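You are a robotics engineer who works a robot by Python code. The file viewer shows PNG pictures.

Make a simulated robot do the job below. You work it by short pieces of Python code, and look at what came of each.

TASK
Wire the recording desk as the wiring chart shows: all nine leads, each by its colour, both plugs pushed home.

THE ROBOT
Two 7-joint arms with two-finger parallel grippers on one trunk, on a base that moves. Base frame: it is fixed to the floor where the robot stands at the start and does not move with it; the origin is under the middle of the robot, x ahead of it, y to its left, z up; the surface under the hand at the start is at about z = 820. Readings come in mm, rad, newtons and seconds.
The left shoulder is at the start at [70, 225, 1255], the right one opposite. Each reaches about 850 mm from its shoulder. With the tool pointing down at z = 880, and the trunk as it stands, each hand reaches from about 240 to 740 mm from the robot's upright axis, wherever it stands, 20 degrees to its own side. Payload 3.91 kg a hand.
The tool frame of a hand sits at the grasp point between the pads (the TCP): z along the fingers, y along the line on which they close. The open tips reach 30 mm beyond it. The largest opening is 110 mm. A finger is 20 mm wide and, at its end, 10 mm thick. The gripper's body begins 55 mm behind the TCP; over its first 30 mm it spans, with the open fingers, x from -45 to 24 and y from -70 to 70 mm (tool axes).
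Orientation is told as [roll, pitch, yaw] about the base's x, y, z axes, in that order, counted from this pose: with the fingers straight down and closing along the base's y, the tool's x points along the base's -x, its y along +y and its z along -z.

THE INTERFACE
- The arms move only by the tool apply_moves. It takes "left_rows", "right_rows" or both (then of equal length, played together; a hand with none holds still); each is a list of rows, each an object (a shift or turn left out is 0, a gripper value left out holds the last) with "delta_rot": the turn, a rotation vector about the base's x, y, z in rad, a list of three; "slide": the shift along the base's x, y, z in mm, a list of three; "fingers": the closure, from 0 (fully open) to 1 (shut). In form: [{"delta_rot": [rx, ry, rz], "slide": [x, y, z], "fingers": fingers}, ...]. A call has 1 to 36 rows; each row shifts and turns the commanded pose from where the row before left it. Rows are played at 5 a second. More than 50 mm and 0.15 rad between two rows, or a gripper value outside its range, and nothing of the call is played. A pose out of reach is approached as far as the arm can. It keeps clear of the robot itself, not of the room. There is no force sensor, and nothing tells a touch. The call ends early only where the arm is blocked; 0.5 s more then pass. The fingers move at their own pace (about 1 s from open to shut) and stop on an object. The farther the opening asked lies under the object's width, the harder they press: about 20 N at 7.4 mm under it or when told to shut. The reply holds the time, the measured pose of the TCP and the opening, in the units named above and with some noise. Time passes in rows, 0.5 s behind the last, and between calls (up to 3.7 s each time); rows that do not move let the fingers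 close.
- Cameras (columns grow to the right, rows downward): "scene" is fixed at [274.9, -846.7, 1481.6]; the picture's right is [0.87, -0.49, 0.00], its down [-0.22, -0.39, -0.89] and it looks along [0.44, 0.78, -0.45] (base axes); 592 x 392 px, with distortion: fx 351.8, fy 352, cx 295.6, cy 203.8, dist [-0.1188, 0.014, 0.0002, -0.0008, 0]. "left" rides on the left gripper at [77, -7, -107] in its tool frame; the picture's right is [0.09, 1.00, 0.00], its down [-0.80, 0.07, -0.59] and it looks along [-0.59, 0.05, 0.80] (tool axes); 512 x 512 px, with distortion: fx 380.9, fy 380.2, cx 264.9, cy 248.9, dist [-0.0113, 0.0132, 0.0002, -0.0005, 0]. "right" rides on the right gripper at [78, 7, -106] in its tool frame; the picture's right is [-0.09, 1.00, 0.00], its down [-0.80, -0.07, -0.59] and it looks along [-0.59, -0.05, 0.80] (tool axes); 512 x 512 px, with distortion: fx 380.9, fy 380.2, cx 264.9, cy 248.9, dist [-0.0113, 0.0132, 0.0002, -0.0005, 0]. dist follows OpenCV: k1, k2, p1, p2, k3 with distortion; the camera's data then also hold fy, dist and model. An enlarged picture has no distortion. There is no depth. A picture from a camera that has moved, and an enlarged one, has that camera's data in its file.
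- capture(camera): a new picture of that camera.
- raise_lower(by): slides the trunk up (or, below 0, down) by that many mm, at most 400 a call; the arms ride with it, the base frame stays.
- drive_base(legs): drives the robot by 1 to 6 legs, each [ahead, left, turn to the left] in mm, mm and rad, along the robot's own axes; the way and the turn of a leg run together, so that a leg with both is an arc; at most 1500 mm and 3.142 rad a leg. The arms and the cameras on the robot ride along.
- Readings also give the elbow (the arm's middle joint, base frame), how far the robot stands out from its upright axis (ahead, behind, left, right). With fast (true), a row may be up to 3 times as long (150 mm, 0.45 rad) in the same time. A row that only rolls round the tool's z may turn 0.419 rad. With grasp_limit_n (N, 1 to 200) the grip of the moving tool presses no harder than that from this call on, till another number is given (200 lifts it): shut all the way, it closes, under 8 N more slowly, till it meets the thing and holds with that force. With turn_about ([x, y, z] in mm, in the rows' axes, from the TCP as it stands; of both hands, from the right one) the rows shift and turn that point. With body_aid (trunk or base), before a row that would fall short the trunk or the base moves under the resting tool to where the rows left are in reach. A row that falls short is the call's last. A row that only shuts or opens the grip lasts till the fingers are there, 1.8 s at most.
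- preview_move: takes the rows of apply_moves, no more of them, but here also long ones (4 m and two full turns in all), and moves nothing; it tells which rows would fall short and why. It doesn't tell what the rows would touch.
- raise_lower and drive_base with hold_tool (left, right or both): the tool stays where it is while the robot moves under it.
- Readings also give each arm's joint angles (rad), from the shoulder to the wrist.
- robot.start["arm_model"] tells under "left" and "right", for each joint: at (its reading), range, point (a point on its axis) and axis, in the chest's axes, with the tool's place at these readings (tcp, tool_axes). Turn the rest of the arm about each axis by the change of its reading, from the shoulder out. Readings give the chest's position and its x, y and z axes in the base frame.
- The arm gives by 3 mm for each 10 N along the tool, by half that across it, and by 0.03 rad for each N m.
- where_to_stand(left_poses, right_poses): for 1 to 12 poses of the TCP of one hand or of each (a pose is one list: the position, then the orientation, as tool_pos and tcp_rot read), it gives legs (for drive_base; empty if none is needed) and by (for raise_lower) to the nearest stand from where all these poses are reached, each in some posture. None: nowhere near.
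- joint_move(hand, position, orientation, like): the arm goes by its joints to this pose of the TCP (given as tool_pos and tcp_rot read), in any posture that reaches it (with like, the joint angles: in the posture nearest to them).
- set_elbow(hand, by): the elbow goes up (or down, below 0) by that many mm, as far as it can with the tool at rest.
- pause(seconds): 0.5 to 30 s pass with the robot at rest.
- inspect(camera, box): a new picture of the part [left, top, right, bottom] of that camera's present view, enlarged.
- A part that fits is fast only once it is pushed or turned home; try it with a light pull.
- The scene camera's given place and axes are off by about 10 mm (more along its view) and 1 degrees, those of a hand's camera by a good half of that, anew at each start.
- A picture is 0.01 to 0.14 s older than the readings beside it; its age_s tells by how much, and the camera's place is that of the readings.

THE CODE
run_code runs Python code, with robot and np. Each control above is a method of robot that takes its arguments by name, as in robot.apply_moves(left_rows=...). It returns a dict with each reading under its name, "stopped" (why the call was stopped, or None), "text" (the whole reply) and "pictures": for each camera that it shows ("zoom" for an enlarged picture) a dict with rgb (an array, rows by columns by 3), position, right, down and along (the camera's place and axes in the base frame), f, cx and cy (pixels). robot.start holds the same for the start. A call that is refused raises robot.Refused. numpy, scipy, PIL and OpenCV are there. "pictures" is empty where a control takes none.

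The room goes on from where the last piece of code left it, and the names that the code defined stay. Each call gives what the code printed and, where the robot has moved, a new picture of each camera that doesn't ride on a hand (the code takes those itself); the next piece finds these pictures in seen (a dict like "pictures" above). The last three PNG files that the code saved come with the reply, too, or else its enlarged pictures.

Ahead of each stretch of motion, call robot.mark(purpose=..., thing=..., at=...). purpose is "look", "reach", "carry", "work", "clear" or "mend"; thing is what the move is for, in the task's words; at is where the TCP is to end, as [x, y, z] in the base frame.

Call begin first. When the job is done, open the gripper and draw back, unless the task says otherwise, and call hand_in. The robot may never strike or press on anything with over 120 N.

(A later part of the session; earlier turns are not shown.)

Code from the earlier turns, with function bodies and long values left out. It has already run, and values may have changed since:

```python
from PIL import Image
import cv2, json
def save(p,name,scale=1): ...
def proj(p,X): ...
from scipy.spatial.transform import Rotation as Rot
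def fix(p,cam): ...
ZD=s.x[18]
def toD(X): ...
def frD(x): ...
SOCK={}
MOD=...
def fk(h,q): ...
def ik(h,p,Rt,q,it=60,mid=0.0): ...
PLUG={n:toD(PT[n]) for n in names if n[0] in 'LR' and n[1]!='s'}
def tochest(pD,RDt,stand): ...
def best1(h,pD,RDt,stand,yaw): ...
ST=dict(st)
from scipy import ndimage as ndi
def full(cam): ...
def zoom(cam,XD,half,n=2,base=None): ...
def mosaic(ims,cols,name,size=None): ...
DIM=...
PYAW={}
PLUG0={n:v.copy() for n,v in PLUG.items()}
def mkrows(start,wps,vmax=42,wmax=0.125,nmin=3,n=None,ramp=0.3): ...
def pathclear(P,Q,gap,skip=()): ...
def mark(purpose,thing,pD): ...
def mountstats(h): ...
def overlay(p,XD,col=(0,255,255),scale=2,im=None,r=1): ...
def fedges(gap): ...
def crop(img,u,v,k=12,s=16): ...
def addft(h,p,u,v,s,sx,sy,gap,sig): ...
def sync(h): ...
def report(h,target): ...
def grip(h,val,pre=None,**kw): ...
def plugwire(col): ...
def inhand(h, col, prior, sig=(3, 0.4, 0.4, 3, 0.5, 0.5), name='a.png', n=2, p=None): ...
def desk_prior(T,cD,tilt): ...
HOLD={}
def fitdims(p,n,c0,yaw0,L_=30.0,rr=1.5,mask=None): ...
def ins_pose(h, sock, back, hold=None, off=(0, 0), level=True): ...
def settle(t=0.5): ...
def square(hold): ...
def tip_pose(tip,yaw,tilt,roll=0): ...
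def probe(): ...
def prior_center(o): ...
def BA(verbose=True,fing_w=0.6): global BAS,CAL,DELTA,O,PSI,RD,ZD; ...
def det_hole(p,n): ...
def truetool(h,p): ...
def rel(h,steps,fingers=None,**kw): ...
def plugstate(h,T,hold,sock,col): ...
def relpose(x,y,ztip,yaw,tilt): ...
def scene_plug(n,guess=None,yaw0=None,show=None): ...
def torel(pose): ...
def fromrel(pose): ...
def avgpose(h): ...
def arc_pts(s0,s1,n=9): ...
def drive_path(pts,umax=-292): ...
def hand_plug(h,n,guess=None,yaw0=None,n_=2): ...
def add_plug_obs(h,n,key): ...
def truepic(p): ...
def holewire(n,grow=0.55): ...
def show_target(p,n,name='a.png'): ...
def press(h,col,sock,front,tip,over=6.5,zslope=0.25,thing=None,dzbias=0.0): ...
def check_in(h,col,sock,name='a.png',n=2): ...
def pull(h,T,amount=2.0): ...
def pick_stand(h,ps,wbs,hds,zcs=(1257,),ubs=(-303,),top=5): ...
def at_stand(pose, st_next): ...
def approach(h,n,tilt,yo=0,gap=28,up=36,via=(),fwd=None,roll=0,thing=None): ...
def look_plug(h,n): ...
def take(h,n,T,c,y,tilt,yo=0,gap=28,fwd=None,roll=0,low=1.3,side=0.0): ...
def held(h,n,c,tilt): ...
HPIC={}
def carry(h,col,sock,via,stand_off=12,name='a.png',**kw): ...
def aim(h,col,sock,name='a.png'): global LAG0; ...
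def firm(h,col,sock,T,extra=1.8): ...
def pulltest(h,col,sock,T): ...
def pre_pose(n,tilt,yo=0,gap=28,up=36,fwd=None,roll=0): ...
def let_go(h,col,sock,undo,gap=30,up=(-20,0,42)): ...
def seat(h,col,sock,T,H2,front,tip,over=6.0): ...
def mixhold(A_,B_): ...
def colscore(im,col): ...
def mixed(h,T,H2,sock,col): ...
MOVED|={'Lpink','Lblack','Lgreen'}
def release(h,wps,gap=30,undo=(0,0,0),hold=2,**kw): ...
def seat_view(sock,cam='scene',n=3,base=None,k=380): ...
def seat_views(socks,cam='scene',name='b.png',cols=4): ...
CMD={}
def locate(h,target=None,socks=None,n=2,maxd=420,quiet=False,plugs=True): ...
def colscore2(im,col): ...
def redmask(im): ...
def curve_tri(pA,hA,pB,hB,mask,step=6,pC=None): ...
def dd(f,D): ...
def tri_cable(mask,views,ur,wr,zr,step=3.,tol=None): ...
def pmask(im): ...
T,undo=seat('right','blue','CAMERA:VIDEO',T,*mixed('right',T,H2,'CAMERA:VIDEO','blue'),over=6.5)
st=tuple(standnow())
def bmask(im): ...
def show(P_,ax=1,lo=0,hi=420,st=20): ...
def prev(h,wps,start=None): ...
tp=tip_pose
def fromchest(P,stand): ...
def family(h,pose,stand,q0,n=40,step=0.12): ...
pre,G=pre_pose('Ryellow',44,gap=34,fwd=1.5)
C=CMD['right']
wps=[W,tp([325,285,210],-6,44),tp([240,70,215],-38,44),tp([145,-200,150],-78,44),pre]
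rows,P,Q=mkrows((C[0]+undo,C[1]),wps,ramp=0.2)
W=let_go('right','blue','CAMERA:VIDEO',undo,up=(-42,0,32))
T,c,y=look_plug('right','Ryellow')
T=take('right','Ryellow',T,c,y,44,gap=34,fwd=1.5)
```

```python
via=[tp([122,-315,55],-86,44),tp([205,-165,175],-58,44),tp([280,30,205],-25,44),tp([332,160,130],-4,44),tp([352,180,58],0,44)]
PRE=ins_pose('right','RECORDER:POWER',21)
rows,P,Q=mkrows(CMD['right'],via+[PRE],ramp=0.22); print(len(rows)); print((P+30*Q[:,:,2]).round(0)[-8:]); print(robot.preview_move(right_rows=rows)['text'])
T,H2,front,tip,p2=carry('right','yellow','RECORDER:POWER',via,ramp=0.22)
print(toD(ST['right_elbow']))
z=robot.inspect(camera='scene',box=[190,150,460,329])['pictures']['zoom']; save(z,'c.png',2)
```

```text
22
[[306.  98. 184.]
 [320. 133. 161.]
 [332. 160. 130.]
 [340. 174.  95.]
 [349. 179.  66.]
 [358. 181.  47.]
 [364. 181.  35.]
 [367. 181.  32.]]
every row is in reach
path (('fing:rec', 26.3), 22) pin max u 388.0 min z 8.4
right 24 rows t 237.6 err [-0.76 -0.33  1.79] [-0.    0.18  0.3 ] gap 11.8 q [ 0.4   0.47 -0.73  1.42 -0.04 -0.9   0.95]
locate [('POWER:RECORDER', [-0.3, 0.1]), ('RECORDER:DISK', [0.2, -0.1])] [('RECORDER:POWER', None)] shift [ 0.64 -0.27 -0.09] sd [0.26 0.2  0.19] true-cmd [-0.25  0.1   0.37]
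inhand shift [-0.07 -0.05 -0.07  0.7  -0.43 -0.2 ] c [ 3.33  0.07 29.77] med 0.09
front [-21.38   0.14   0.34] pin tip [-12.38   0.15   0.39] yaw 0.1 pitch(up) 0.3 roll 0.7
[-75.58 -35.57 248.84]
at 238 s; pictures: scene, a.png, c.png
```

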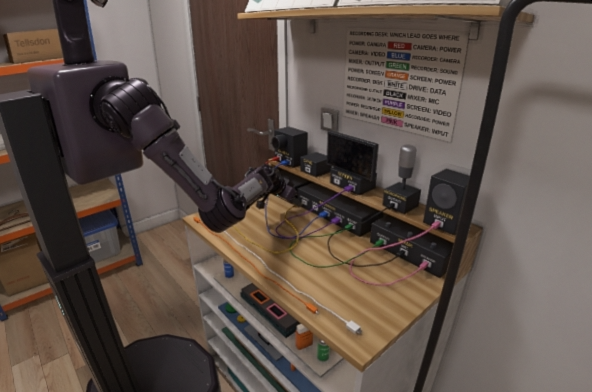

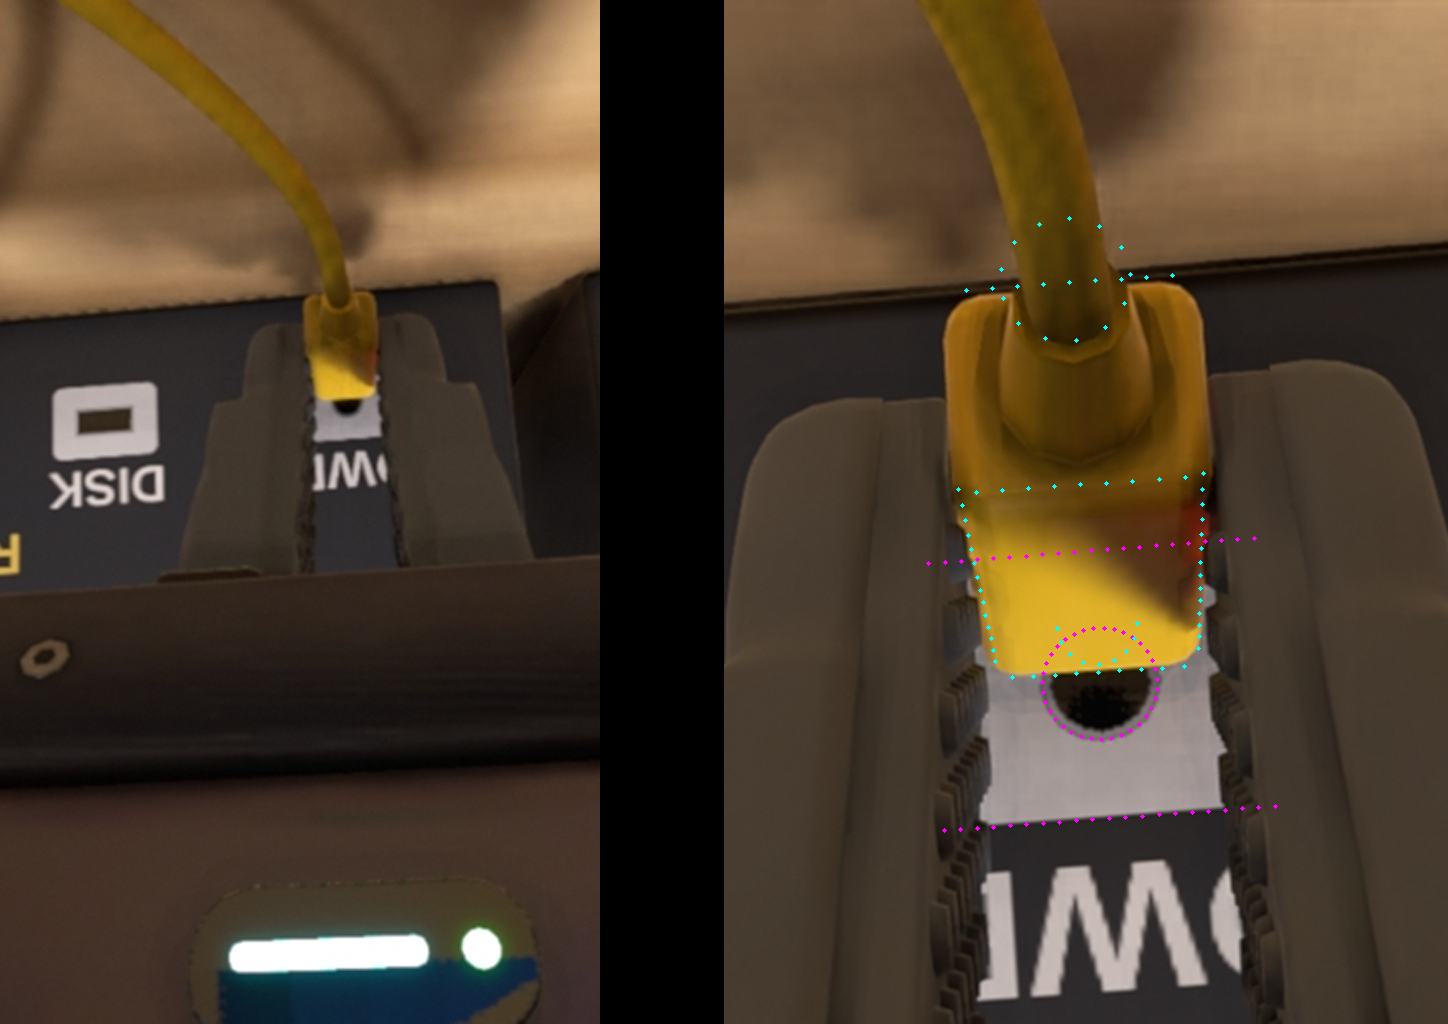

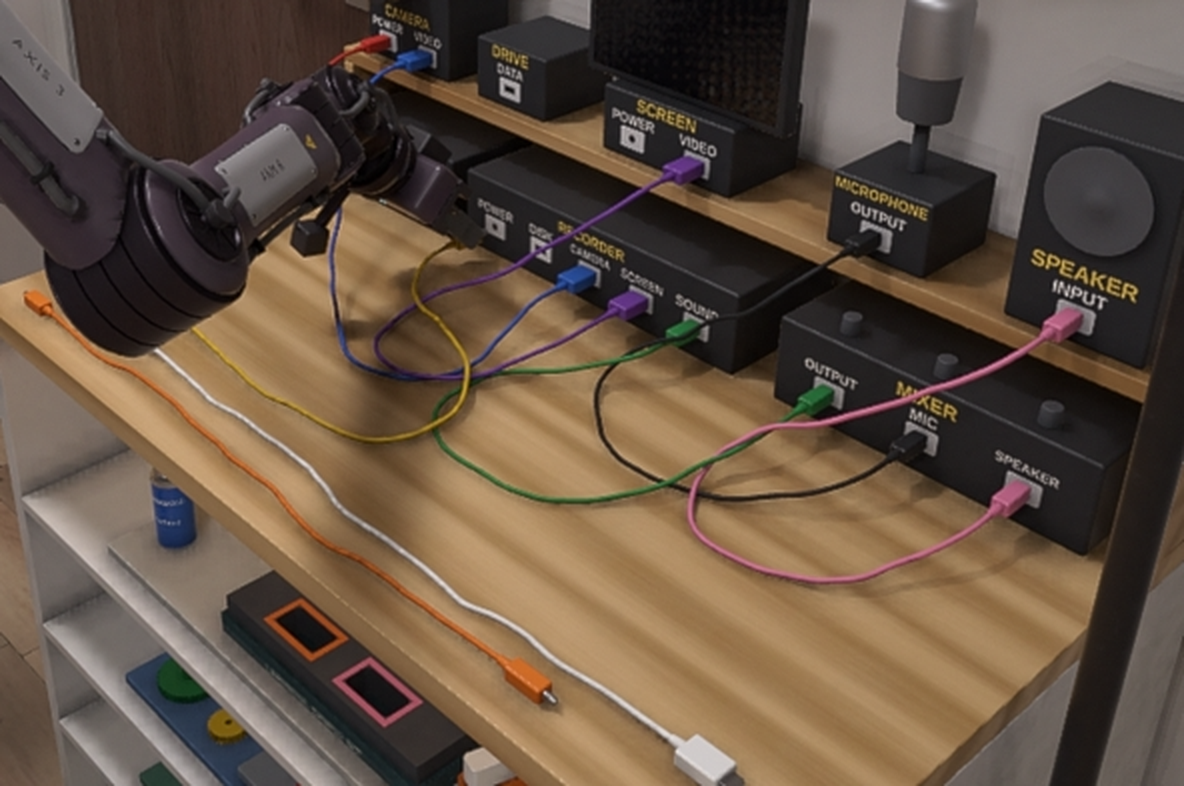

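```python
T,undo=seat('right','yellow','RECORDER:POWER',T,*mixed('right',T,H2,'RECORDER:POWER','yellow'),over=6.5)
```

```text
front [-21.34   0.17   0.32] pin tip [-12.34   0.2    0.33] yaw 0.2 pitch(up) 0.1 roll 0.3
t 239.5 gap 11.8 read-cmd [-7.4   0.51  3.24]
locate [('POWER:RECORDER', [0.1, -0.0]), ('RECORDER:DISK', [-0.0, 0.2])] [('RECORDER:POWER', None)] shift [-0.07  0.15  0.37] sd [0.23 0.19 0.18] true-cmd [-7.71  0.34  2.62]
front [-1.65  0.25  0.36] pin tip [7.35 0.31 0.3 ] yaw 0.4 pitch(up) -0.4 roll -0.1
lag [-7.46  0.24  2.25]
t 240.0 gap 11.8 read-cmd [-9.1   0.48  3.69]
extra press: reading moved [ 0.1  -0.02  0.  ] seen [ 0.04 -0.05 -0.03] lag [-9.17  0.22  2.74]
front [-1.6   0.2   0.33] pin tip [7.4  0.26 0.25] yaw 0.4 pitch(up) -0.5 roll -0.2
t 240.9 gap 11.8 read-cmd [1.73 0.35 0.56]
pull [-11.17   0.     2.83] reading moved [-0.34 -0.13 -0.3 ]
after pull seen [-0.03 -0.01 -0.04] lag [ 1.73  0.13 -0.47]
at 241 s; pictures: scene, a.png
```

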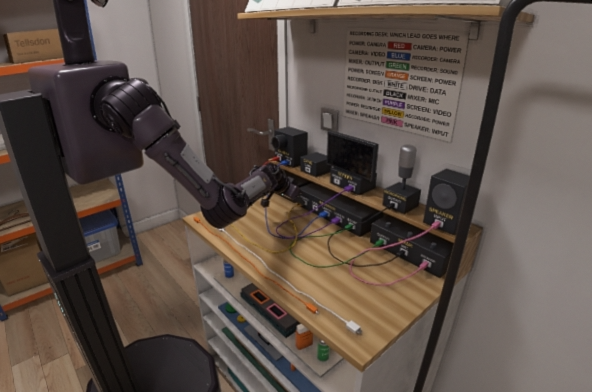

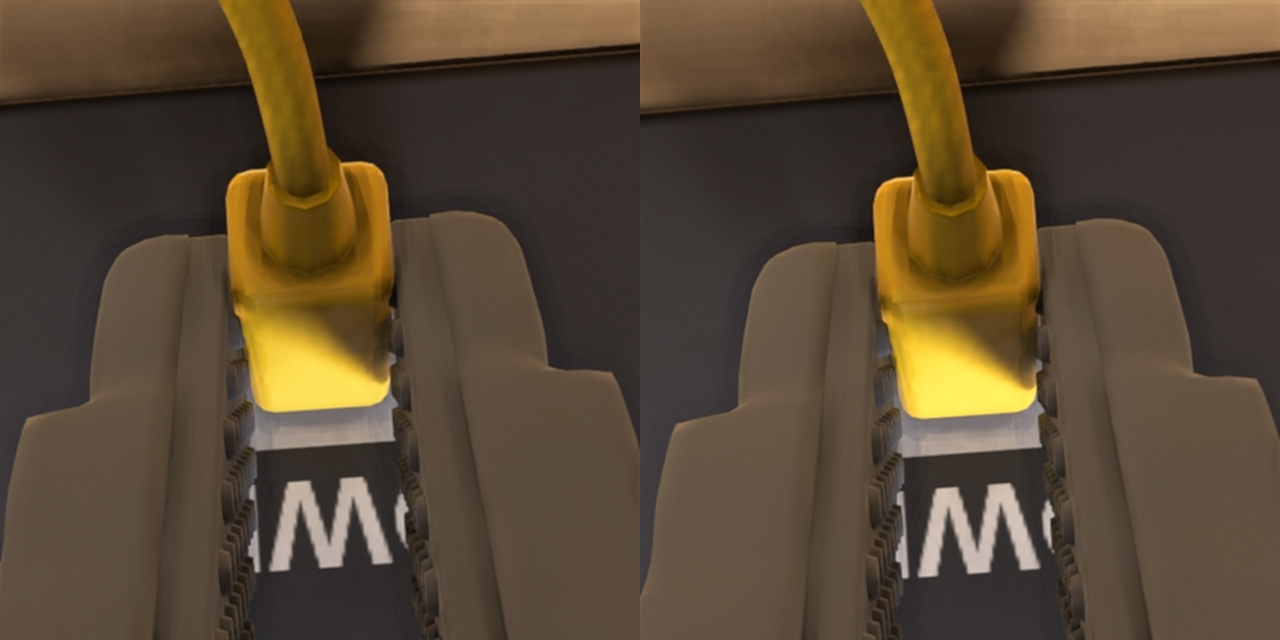

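```python
S=SOCK['RECORDER:POWER']
p1=zoom('scene',S-[8,0,0],22,n=6); p2=zoom('left',S-[8,0,0],25,n=4)
def wire_at(sock,col,back=0):
    L_,W_,H_=DIM[col]; E=[]
    for t in np.linspace(-1,1,9):
        for x in (-back,-back-L_):
            E+=[(x,t*W_/2,H_/2),(x,-W_/2,t*H_/2),(x,W_/2,t*H_/2)]
    return SOCK[sock]+np.array(E)
ims=[overlay(p1,wire_at('RECORDER:POWER','yellow'),r=1)]
if p2 is not None: ims.append(overlay(p2,wire_at('RECORDER:POWER','yellow'),r=1))
Image.fromarray(ims[0]).save('a.png'); 
if len(ims)>1: Image.fromarray(ims[1]).save('b.png')
```

```text
at 241 s; pictures: a.png, b.png
```

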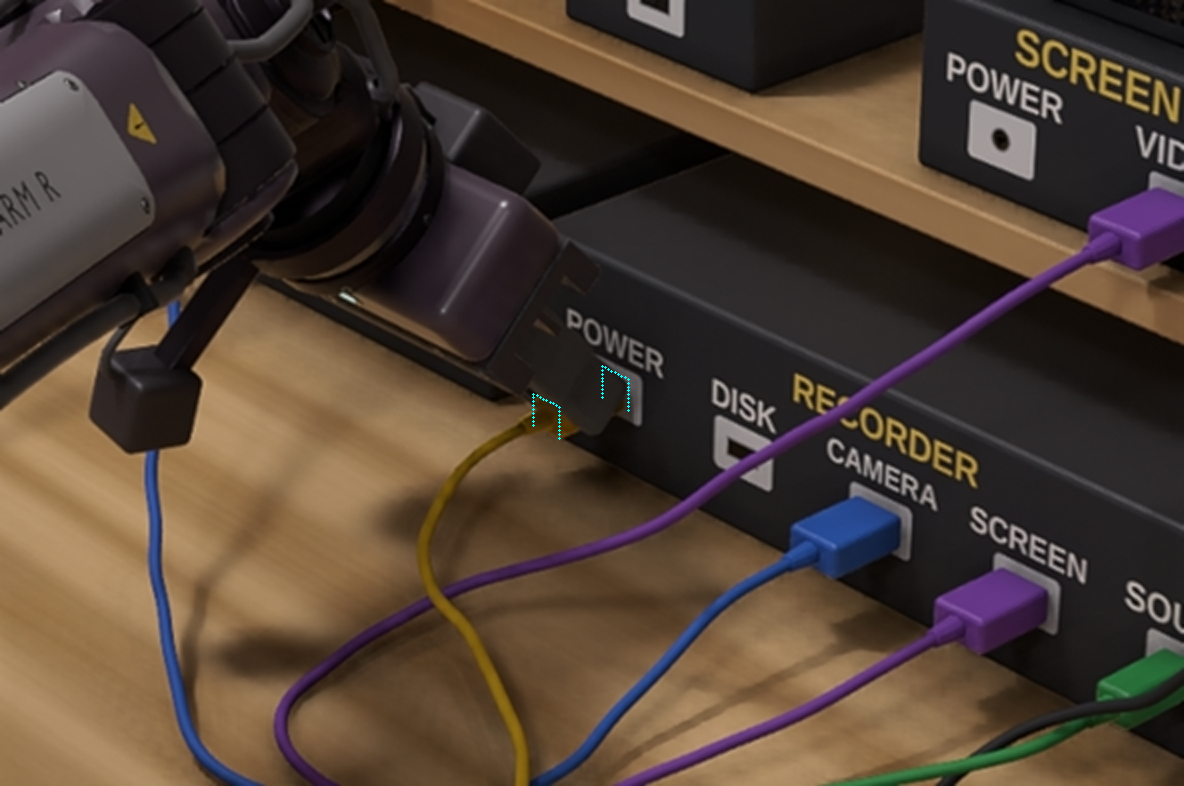

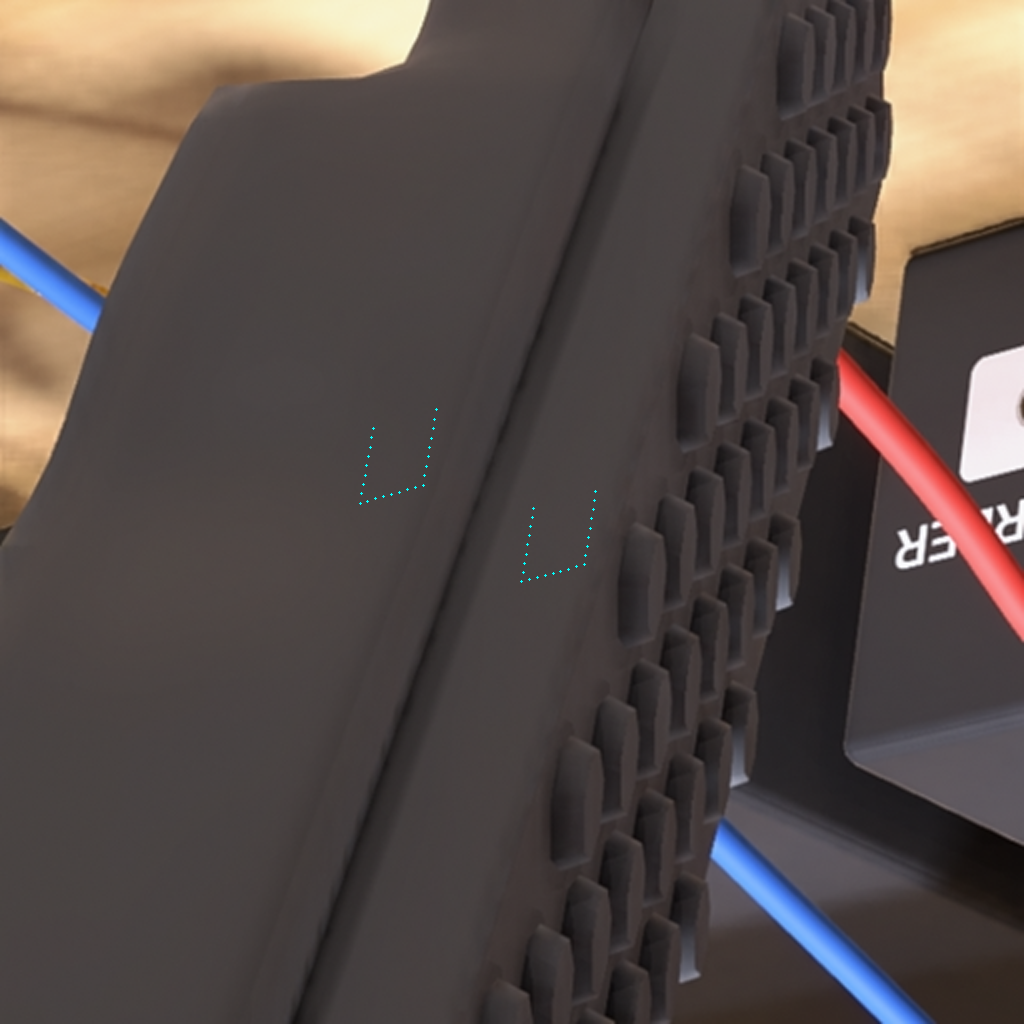

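```python
p1=zoom('scene',S-[8,0,0],22,n=12); fp=fix(p1,'scene'); ctr=proj(fp,frD(S-[30,0,0]))[0]; k=900; s_=14
M=np.array([[s_,0,k/2-ctr[0]*s_],[0,s_,k/2-ctr[1]*s_]],float); out=cv2.warpAffine(p1['rgb'],M,(k,k),flags=cv2.INTER_CUBIC); out=(255*(out/255.)**0.6).astype(np.uint8)
for back,colr in ((0,(0,255,255)),(1.6,(255,0,255))):
    uv=proj(fp,frD(wire_at('RECORDER:POWER','yellow',back)))@M[:,:2].T+M[:,2]
    for q in uv: cv2.circle(out,(int(q[0]),int(q[1])),2,colr,-1)
# same for the seated blue plug beside it, for reference
ctr=proj(fp,frD(SOCK['RECORDER:CAMERA']-[30,0,0]))[0]; M=np.array([[s_,0,k/2-ctr[0]*s_],[0,s_,k/2-ctr[1]*s_]],float); out2=cv2.warpAffine(p1['rgb'],M,(k,k),flags=cv2.INTER_CUBIC); out2=(255*(out2/255.)**0.6).astype(np.uint8)
for back,colr in ((0,(0,255,255)),(1.6,(255,0,255))):
    uv=proj(fp,frD(wire_at('RECORDER:CAMERA','blue',back)))@M[:,:2].T+M[:,2]
    for q in uv: cv2.circle(out2,(int(q[0]),int(q[1])),2,colr,-1)
mosaic([out,out2],2,'a.png')
```

```text
at 241 s; pictures: a.png
```

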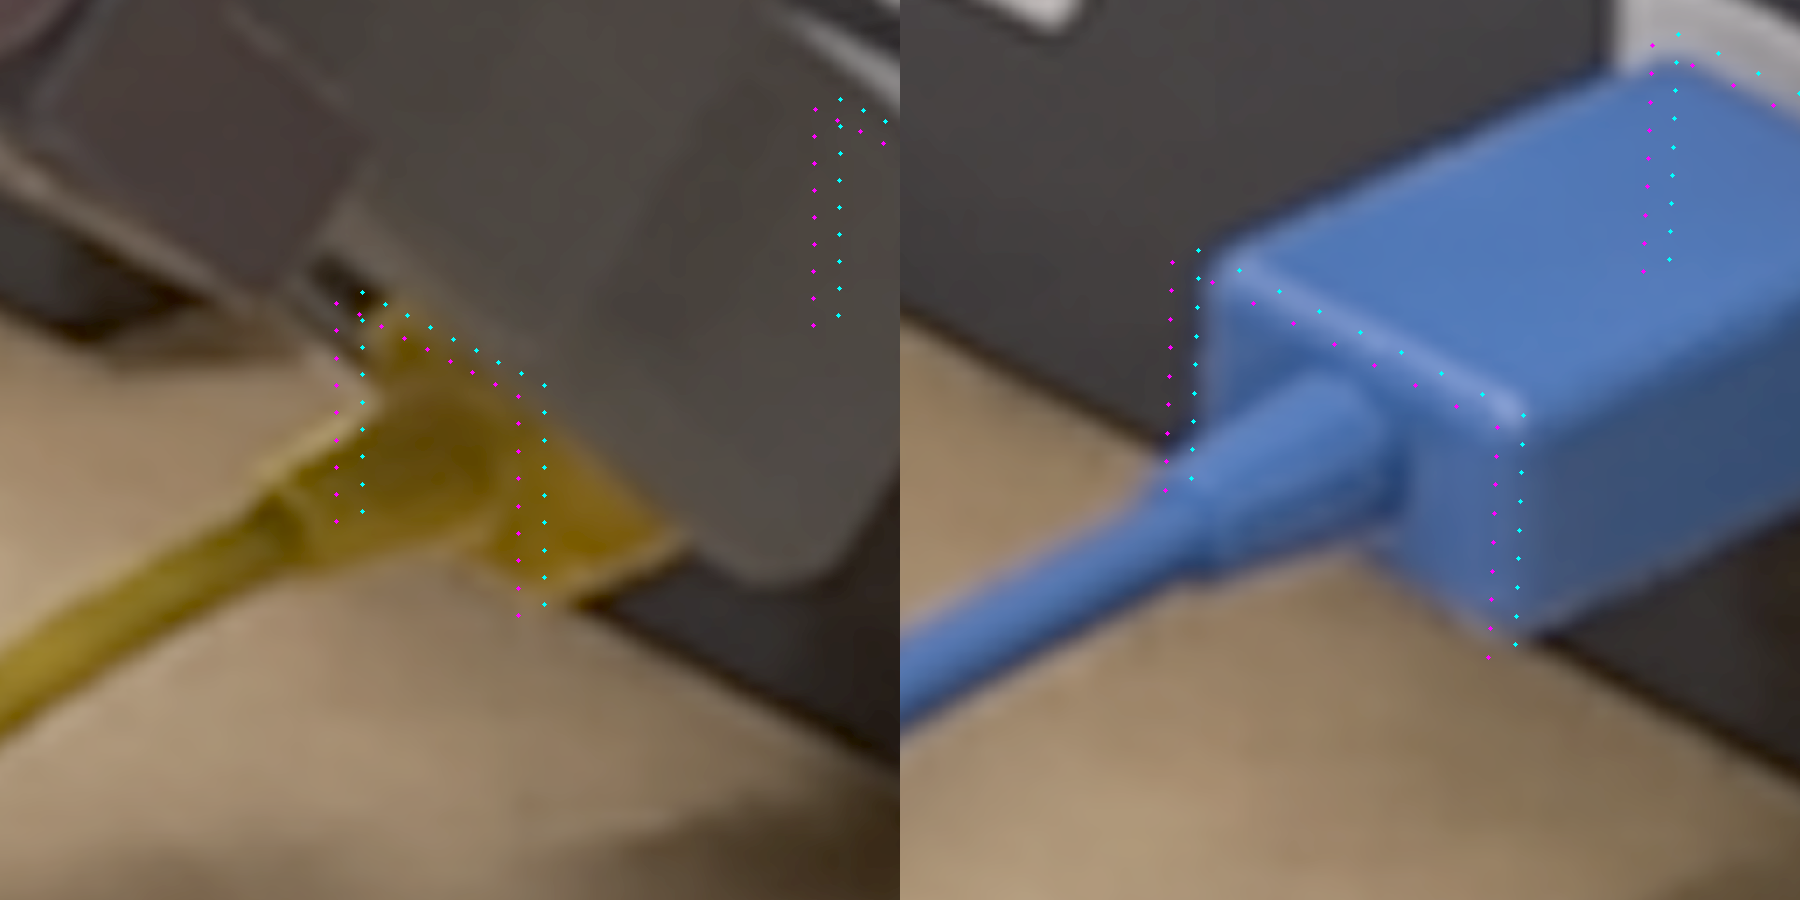

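```python
MOVED.add('Lyellow'); bl=full('left'); save(bl,'a.png',2)
c_,y_,im1,q_=hand_plug('left','Lyellow'); Image.fromarray(im1).save('b.png')
```

```text
Lyellow [113.56 283.46   6.  ] was [114.72 281.59   5.99] 89.1 med 0.2
at 241 s; pictures: a.png, b.png
```

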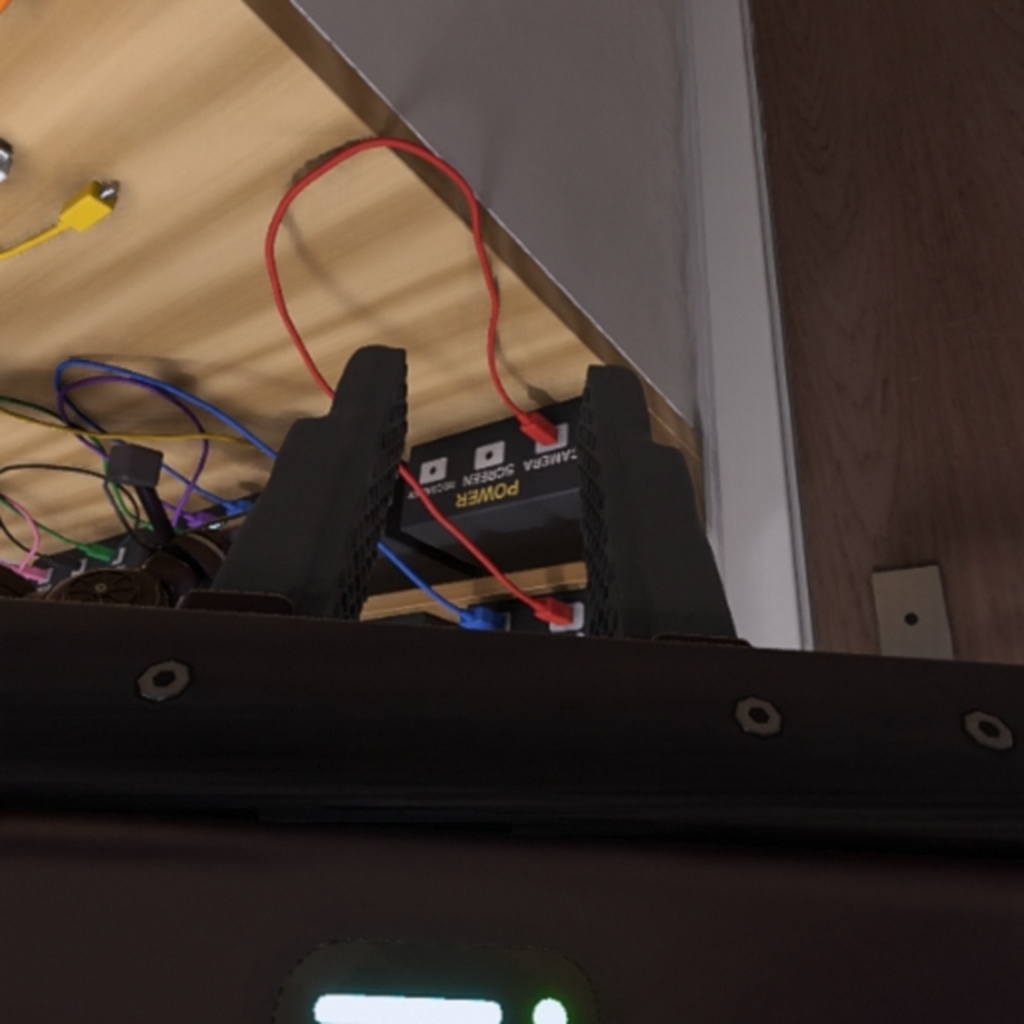

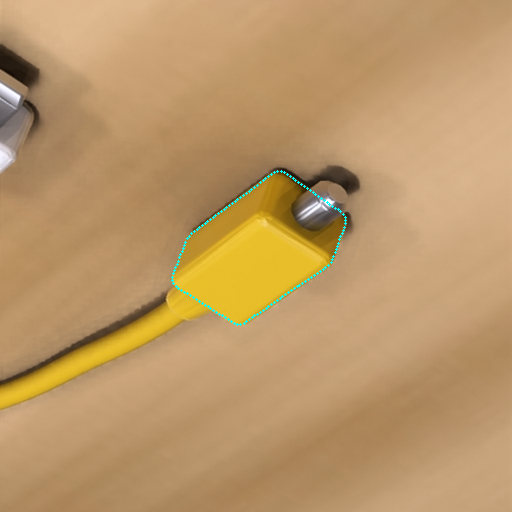

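```python
PLUG['Lyellow']=np.array([113.9,283.0,6]); PYAW['Lyellow']=89.1
pre,G=pre_pose('Lyellow',44,gap=28,fwd=1.5)
W=let_go('right','yellow','RECORDER:POWER',undo,up=(-20,0,42))
wps=[W,tp([320,183,135],8,44),tp([205,232,150],52,44),tp([125,268,88],84,44),pre]
mark('reach','yellow lead, left plug',G[0])
release('right',wps,undo=undo,gap=28,ramp=0.22)
T,c,y=look_plug('right','Lyellow'); print(toD(ST['right_elbow']))
```

```text
clear (('fing:rec', 14.2), 0)
right 24 rows t 245.8 err [0.31 0.45 0.92] gap 28.4 q [ 0.15  0.6  -0.43  1.73 -1.2  -0.27  0.36]
locate [('Lorange', [0.0, 0.1])] [('Lwhite', None)] shift [-0.03  0.07  0.21] sd [0.34 0.6  0.36] true-cmd [0.16 0.11 0.91]
Lyellow [114.84 283.51   6.  ] was [113.9 283.    6. ] 89.4 med 0.17
[-131.84  -85.73  251.14]
at 246 s; pictures: scene, a.png
```

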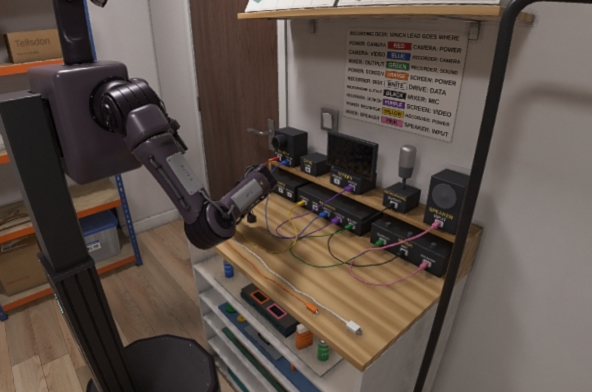

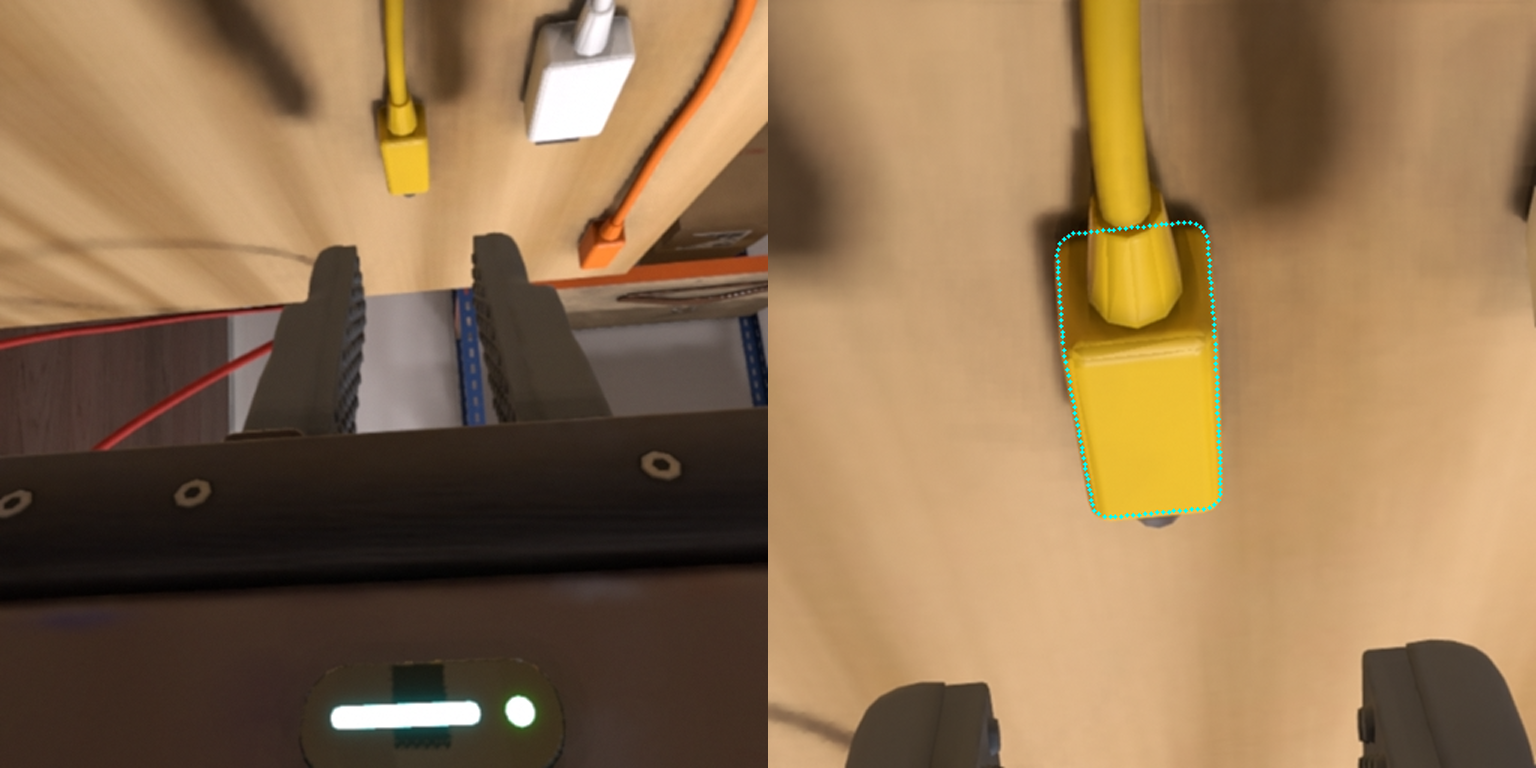

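```python
T=take('right','Lyellow',T,c,y,44,gap=28,fwd=1.5)
print(np.array(ST['right_joint angles']))
im=HPIC['right']['rgb']; m=colscore2(im,'yellow')>0; o=im.copy(); o[m^ndi.binary_erosion(m)]=(0,255,255); Image.fromarray(o).resize((1024,1024)).save('b.png')
seat_views(['RECORDER:POWER','CAMERA:VIDEO'],name='c.png')
```

```text
(('body:rec', 229.7), 3)
t 247.7 gap 12.4
locate [] [('Lorange', None), ('Lwhite', None)] shift [0. 0. 0.] sd [0.65 0.65 0.65] true-cmd [-0.57 -1.18 -0.09]
inhand shift [-1.88  0.02  0.   -0.02  0.02  0.06] c [ 3.17  0.02 30.02] med 0.09
tip ahead of plug centre 2.3, above 2.2
[ 0.15  0.56 -0.48  1.61 -1.13 -0.26  0.24]
[('RECORDER:POWER', -0.1, -0.1), ('CAMERA:VIDEO', -0.6, 0.2)]
at 248 s; pictures: scene, a.png, b.png, c.png
```

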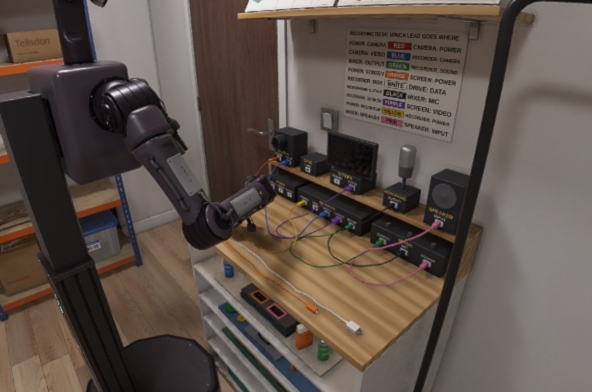

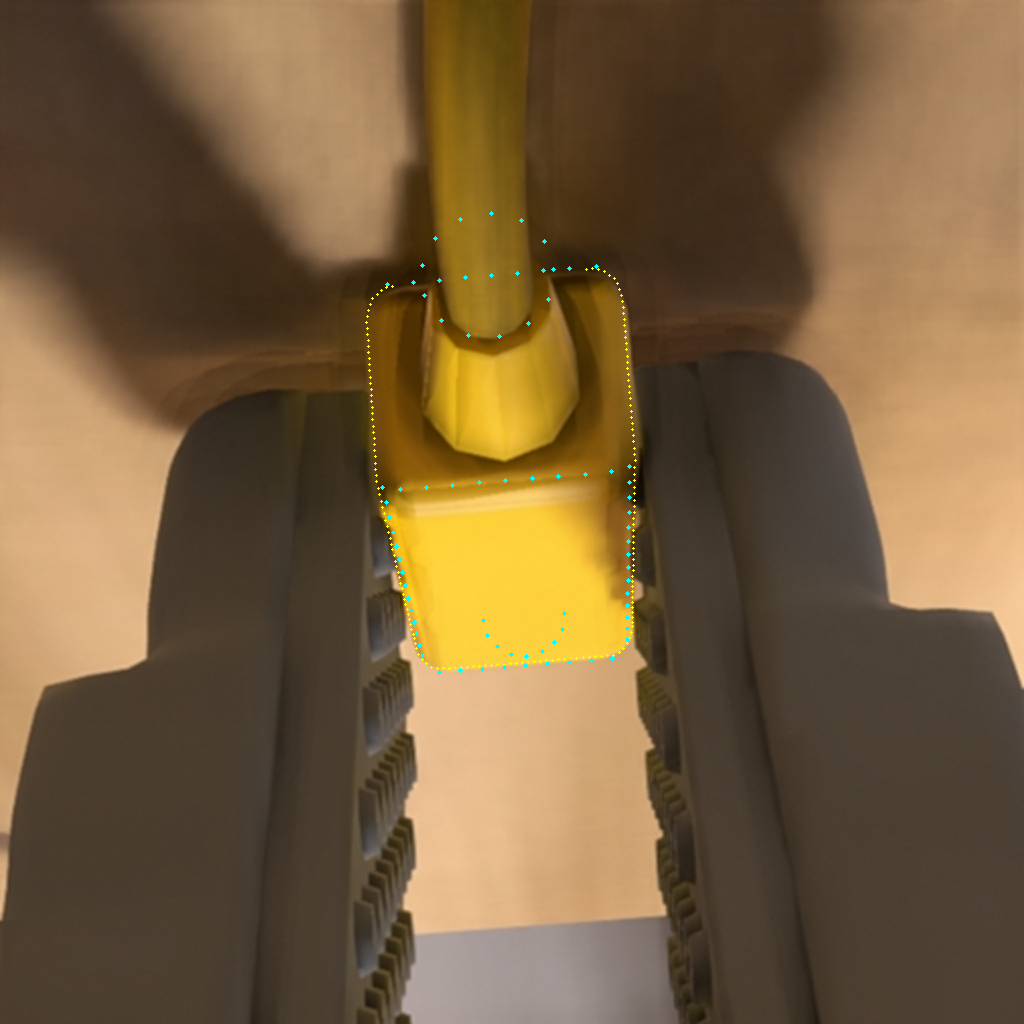

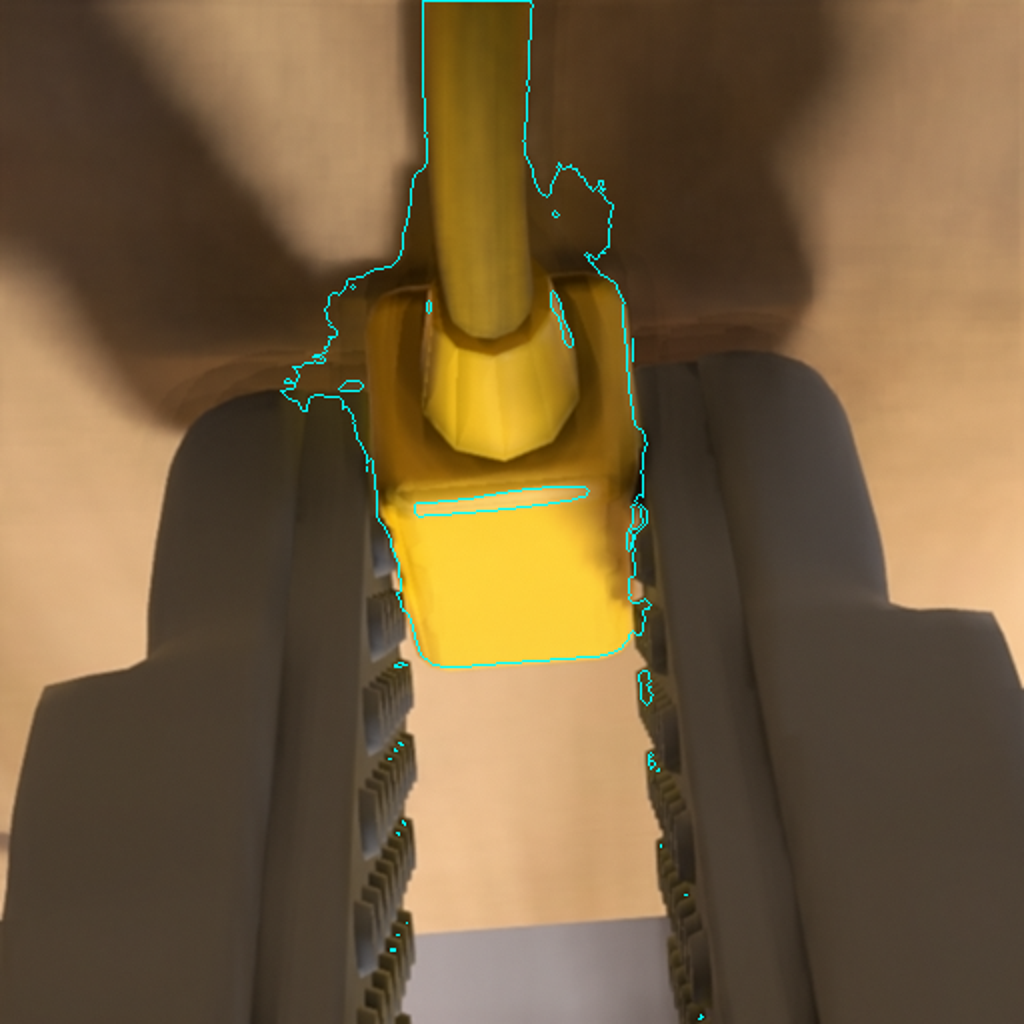

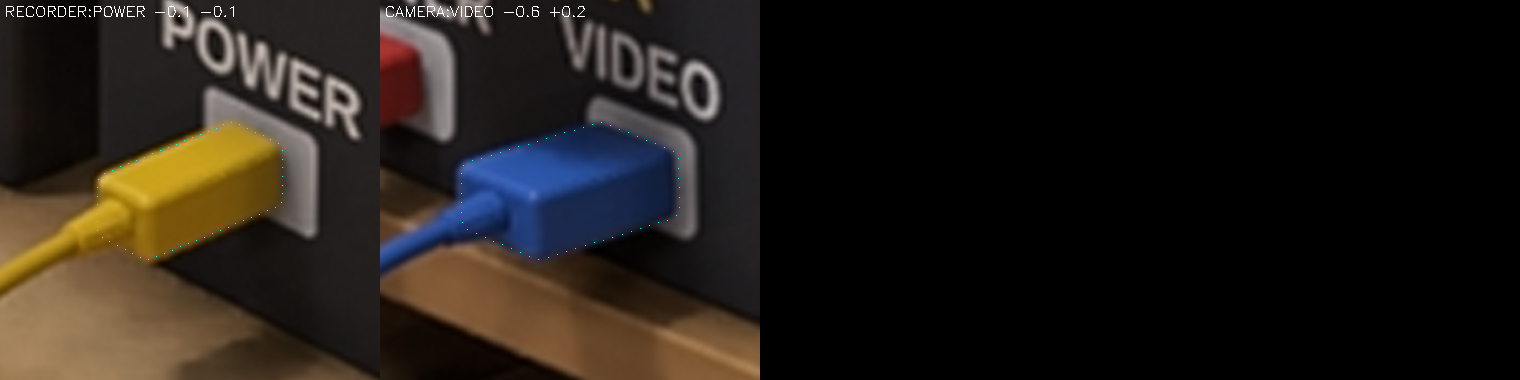

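```python
for (x_,y_) in [(190,150),(192,175),(175,150),(175,175),(300,145),(300,130),(290,105),(205,135),(260,300),(305,270),(215,230),(300,200)]:
    print((x_,y_),im[y_-1:y_+2,x_-1:x_+2].reshape(-1,3).mean(0).round(0))
_c4=colscore2
def colscore2(im,col):
    if col=='yellow':
        f=ndi.gaussian_filter(im.astype(float),(0.7,0.7,0))+1; r,g,b=f[...,0],f[...,1],f[...,2]; return np.minimum(g-2.0*b-16,g-0.55*r)
    return _c4(im,col)
m=colscore2(im,'yellow')>0; o=im.copy(); o[m^ndi.binary_erosion(m)]=(0,255,255); Image.fromarray(o).resize((1024,1024)).save('b.png')
pri=desk_prior(T,np.array([c[0],c[1],6.0]),44)
Hh,_=inhand('right','yellow',pri,sig=(1.5,.4,.5,3,1.0,.5),p=HPIC['right'],name='a.png')
```

```text
(190, 150) [83. 51.  6.]
(192, 175) [118.  75.   8.]
(175, 150) [76. 52. 16.]
(175, 175) [85. 59. 21.]
(300, 145) [123.  84.   7.]
(300, 130) [54. 37. 17.]
(290, 105) [73. 49. 19.]
(205, 135) [43. 25.  2.]
(260, 300) [253. 210.  60.]
(305, 270) [157. 110.  33.]
(215, 230) [127.  82.   9.]
(300, 200) [105.  70.  12.]
inhand shift [-1.42 -0.01 -0.06 -0.28  0.26  0.08] c [ 2.88 -0.01 30.38] med 0.09
at 248 s; pictures: b.png, a.png
```

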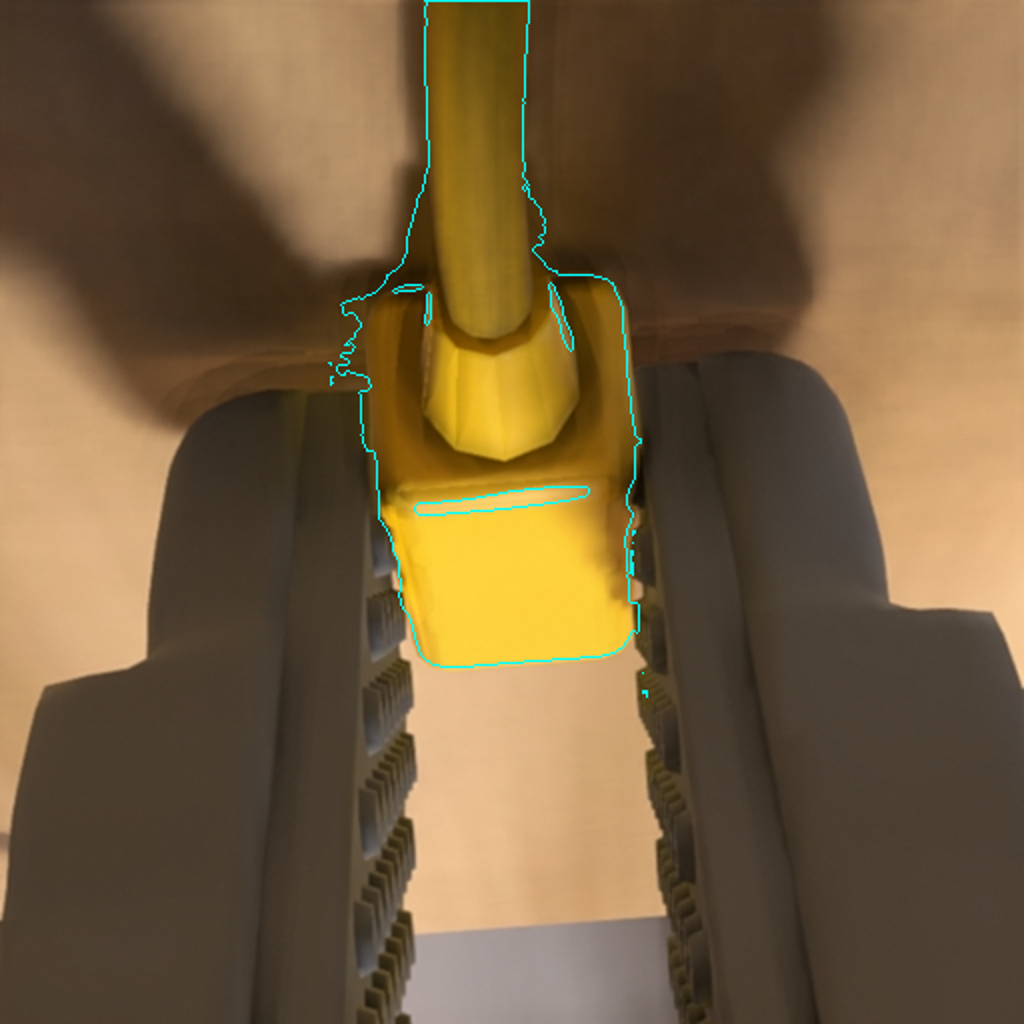

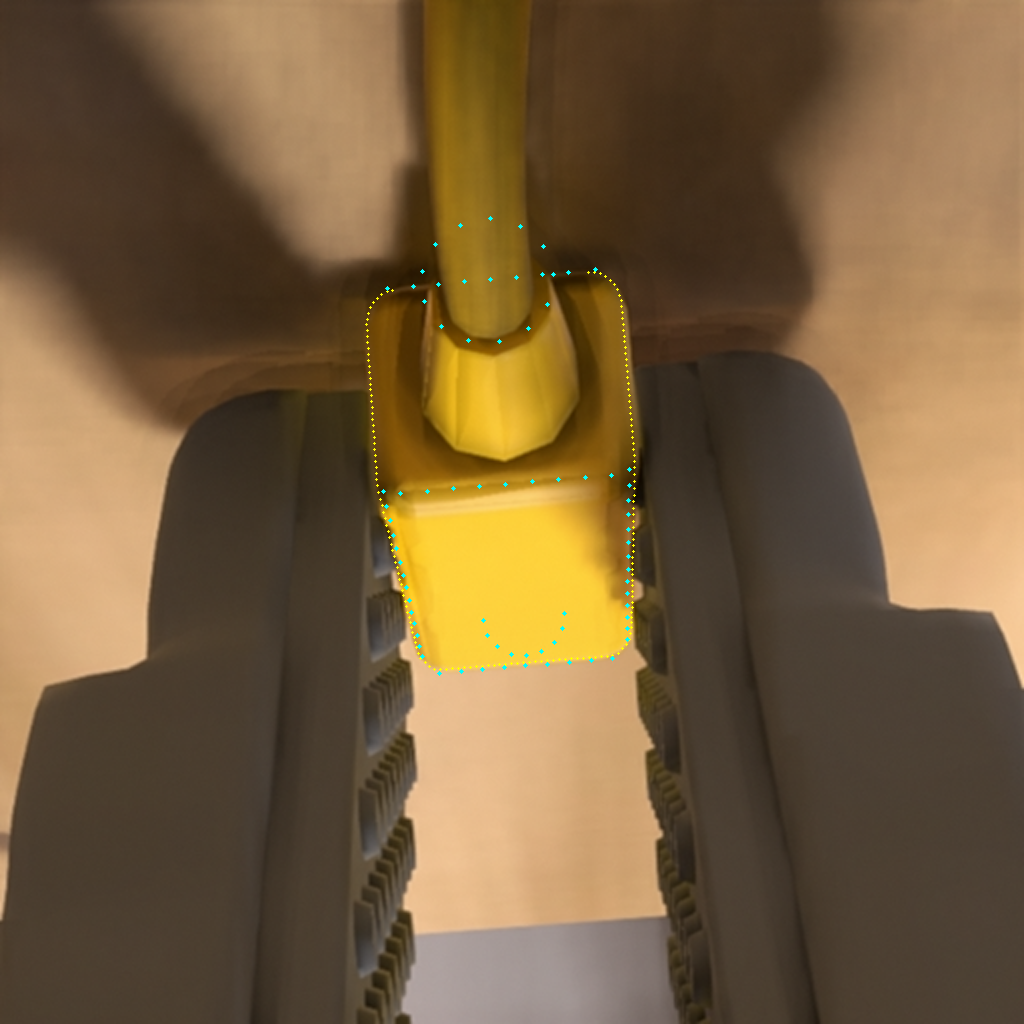

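```python
HOLD['right']=square(Hh)
via=[tp([125,286,60],82,44),tp([215,278,158],36,44),tp([310,250,140],5,44),tp([350,258,82],0,44),tp([363,269,44],0,44)]
PRE=ins_pose('right','POWER:RECORDER',21)
rows,P,Q=mkrows(CMD['right'],via+[PRE],ramp=0.28); print(len(rows)); print((P+30*Q[:,:,2]).round(0)[-9:]); print(robot.preview_move(right_rows=rows)['text'])
T,H2,front,tip,p2=carry('right','yellow','POWER:RECORDER',via,ramp=0.28)
print(toD(ST['right_elbow']))
z=robot.inspect(camera='scene',box=[215,140,375,246])['pictures']['zoom']; save(z,'c.png',2); save(full('left'),'b.png',2)
```

```text
21
[[262. 260. 166.]
 [284. 254. 159.]
 [309. 250. 141.]
 [332. 252. 112.]
 [349. 257.  84.]
 [358. 264.  62.]
 [363. 269.  45.]
 [365. 271.  35.]
 [366. 271.  32.]]
every row is in reach
path (('fing:power', 27.1), 21) pin max u 388.0 min z 8.2
right 23 rows t 252.4 err [-0.65  2.19 -1.16] [-0.45  0.19  0.21] gap 12.4 q [ 0.59  0.33 -1.01  1.28  0.04 -0.98  1.09]
locate [('POWER:SCREEN', [-0.2, 0.4])] [('POWER:RECORDER', None)] shift [ 0.43 -0.59  1.01] sd [0.69 0.29 0.3 ] true-cmd [ 0.4   1.24 -0.45]
inhand shift [-0.    0.06  0.06 -0.81  0.03  0.25] c [ 2.85  0.06 30.34] med 0.09
front [-20.7    1.29  -0.55] pin tip [-11.71   1.35  -0.59] yaw 0.4 pitch(up) -0.3 roll -1.2
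[-30.33  11.43 261.94]
at 252 s; pictures: scene, a.png, c.png, b.png
```

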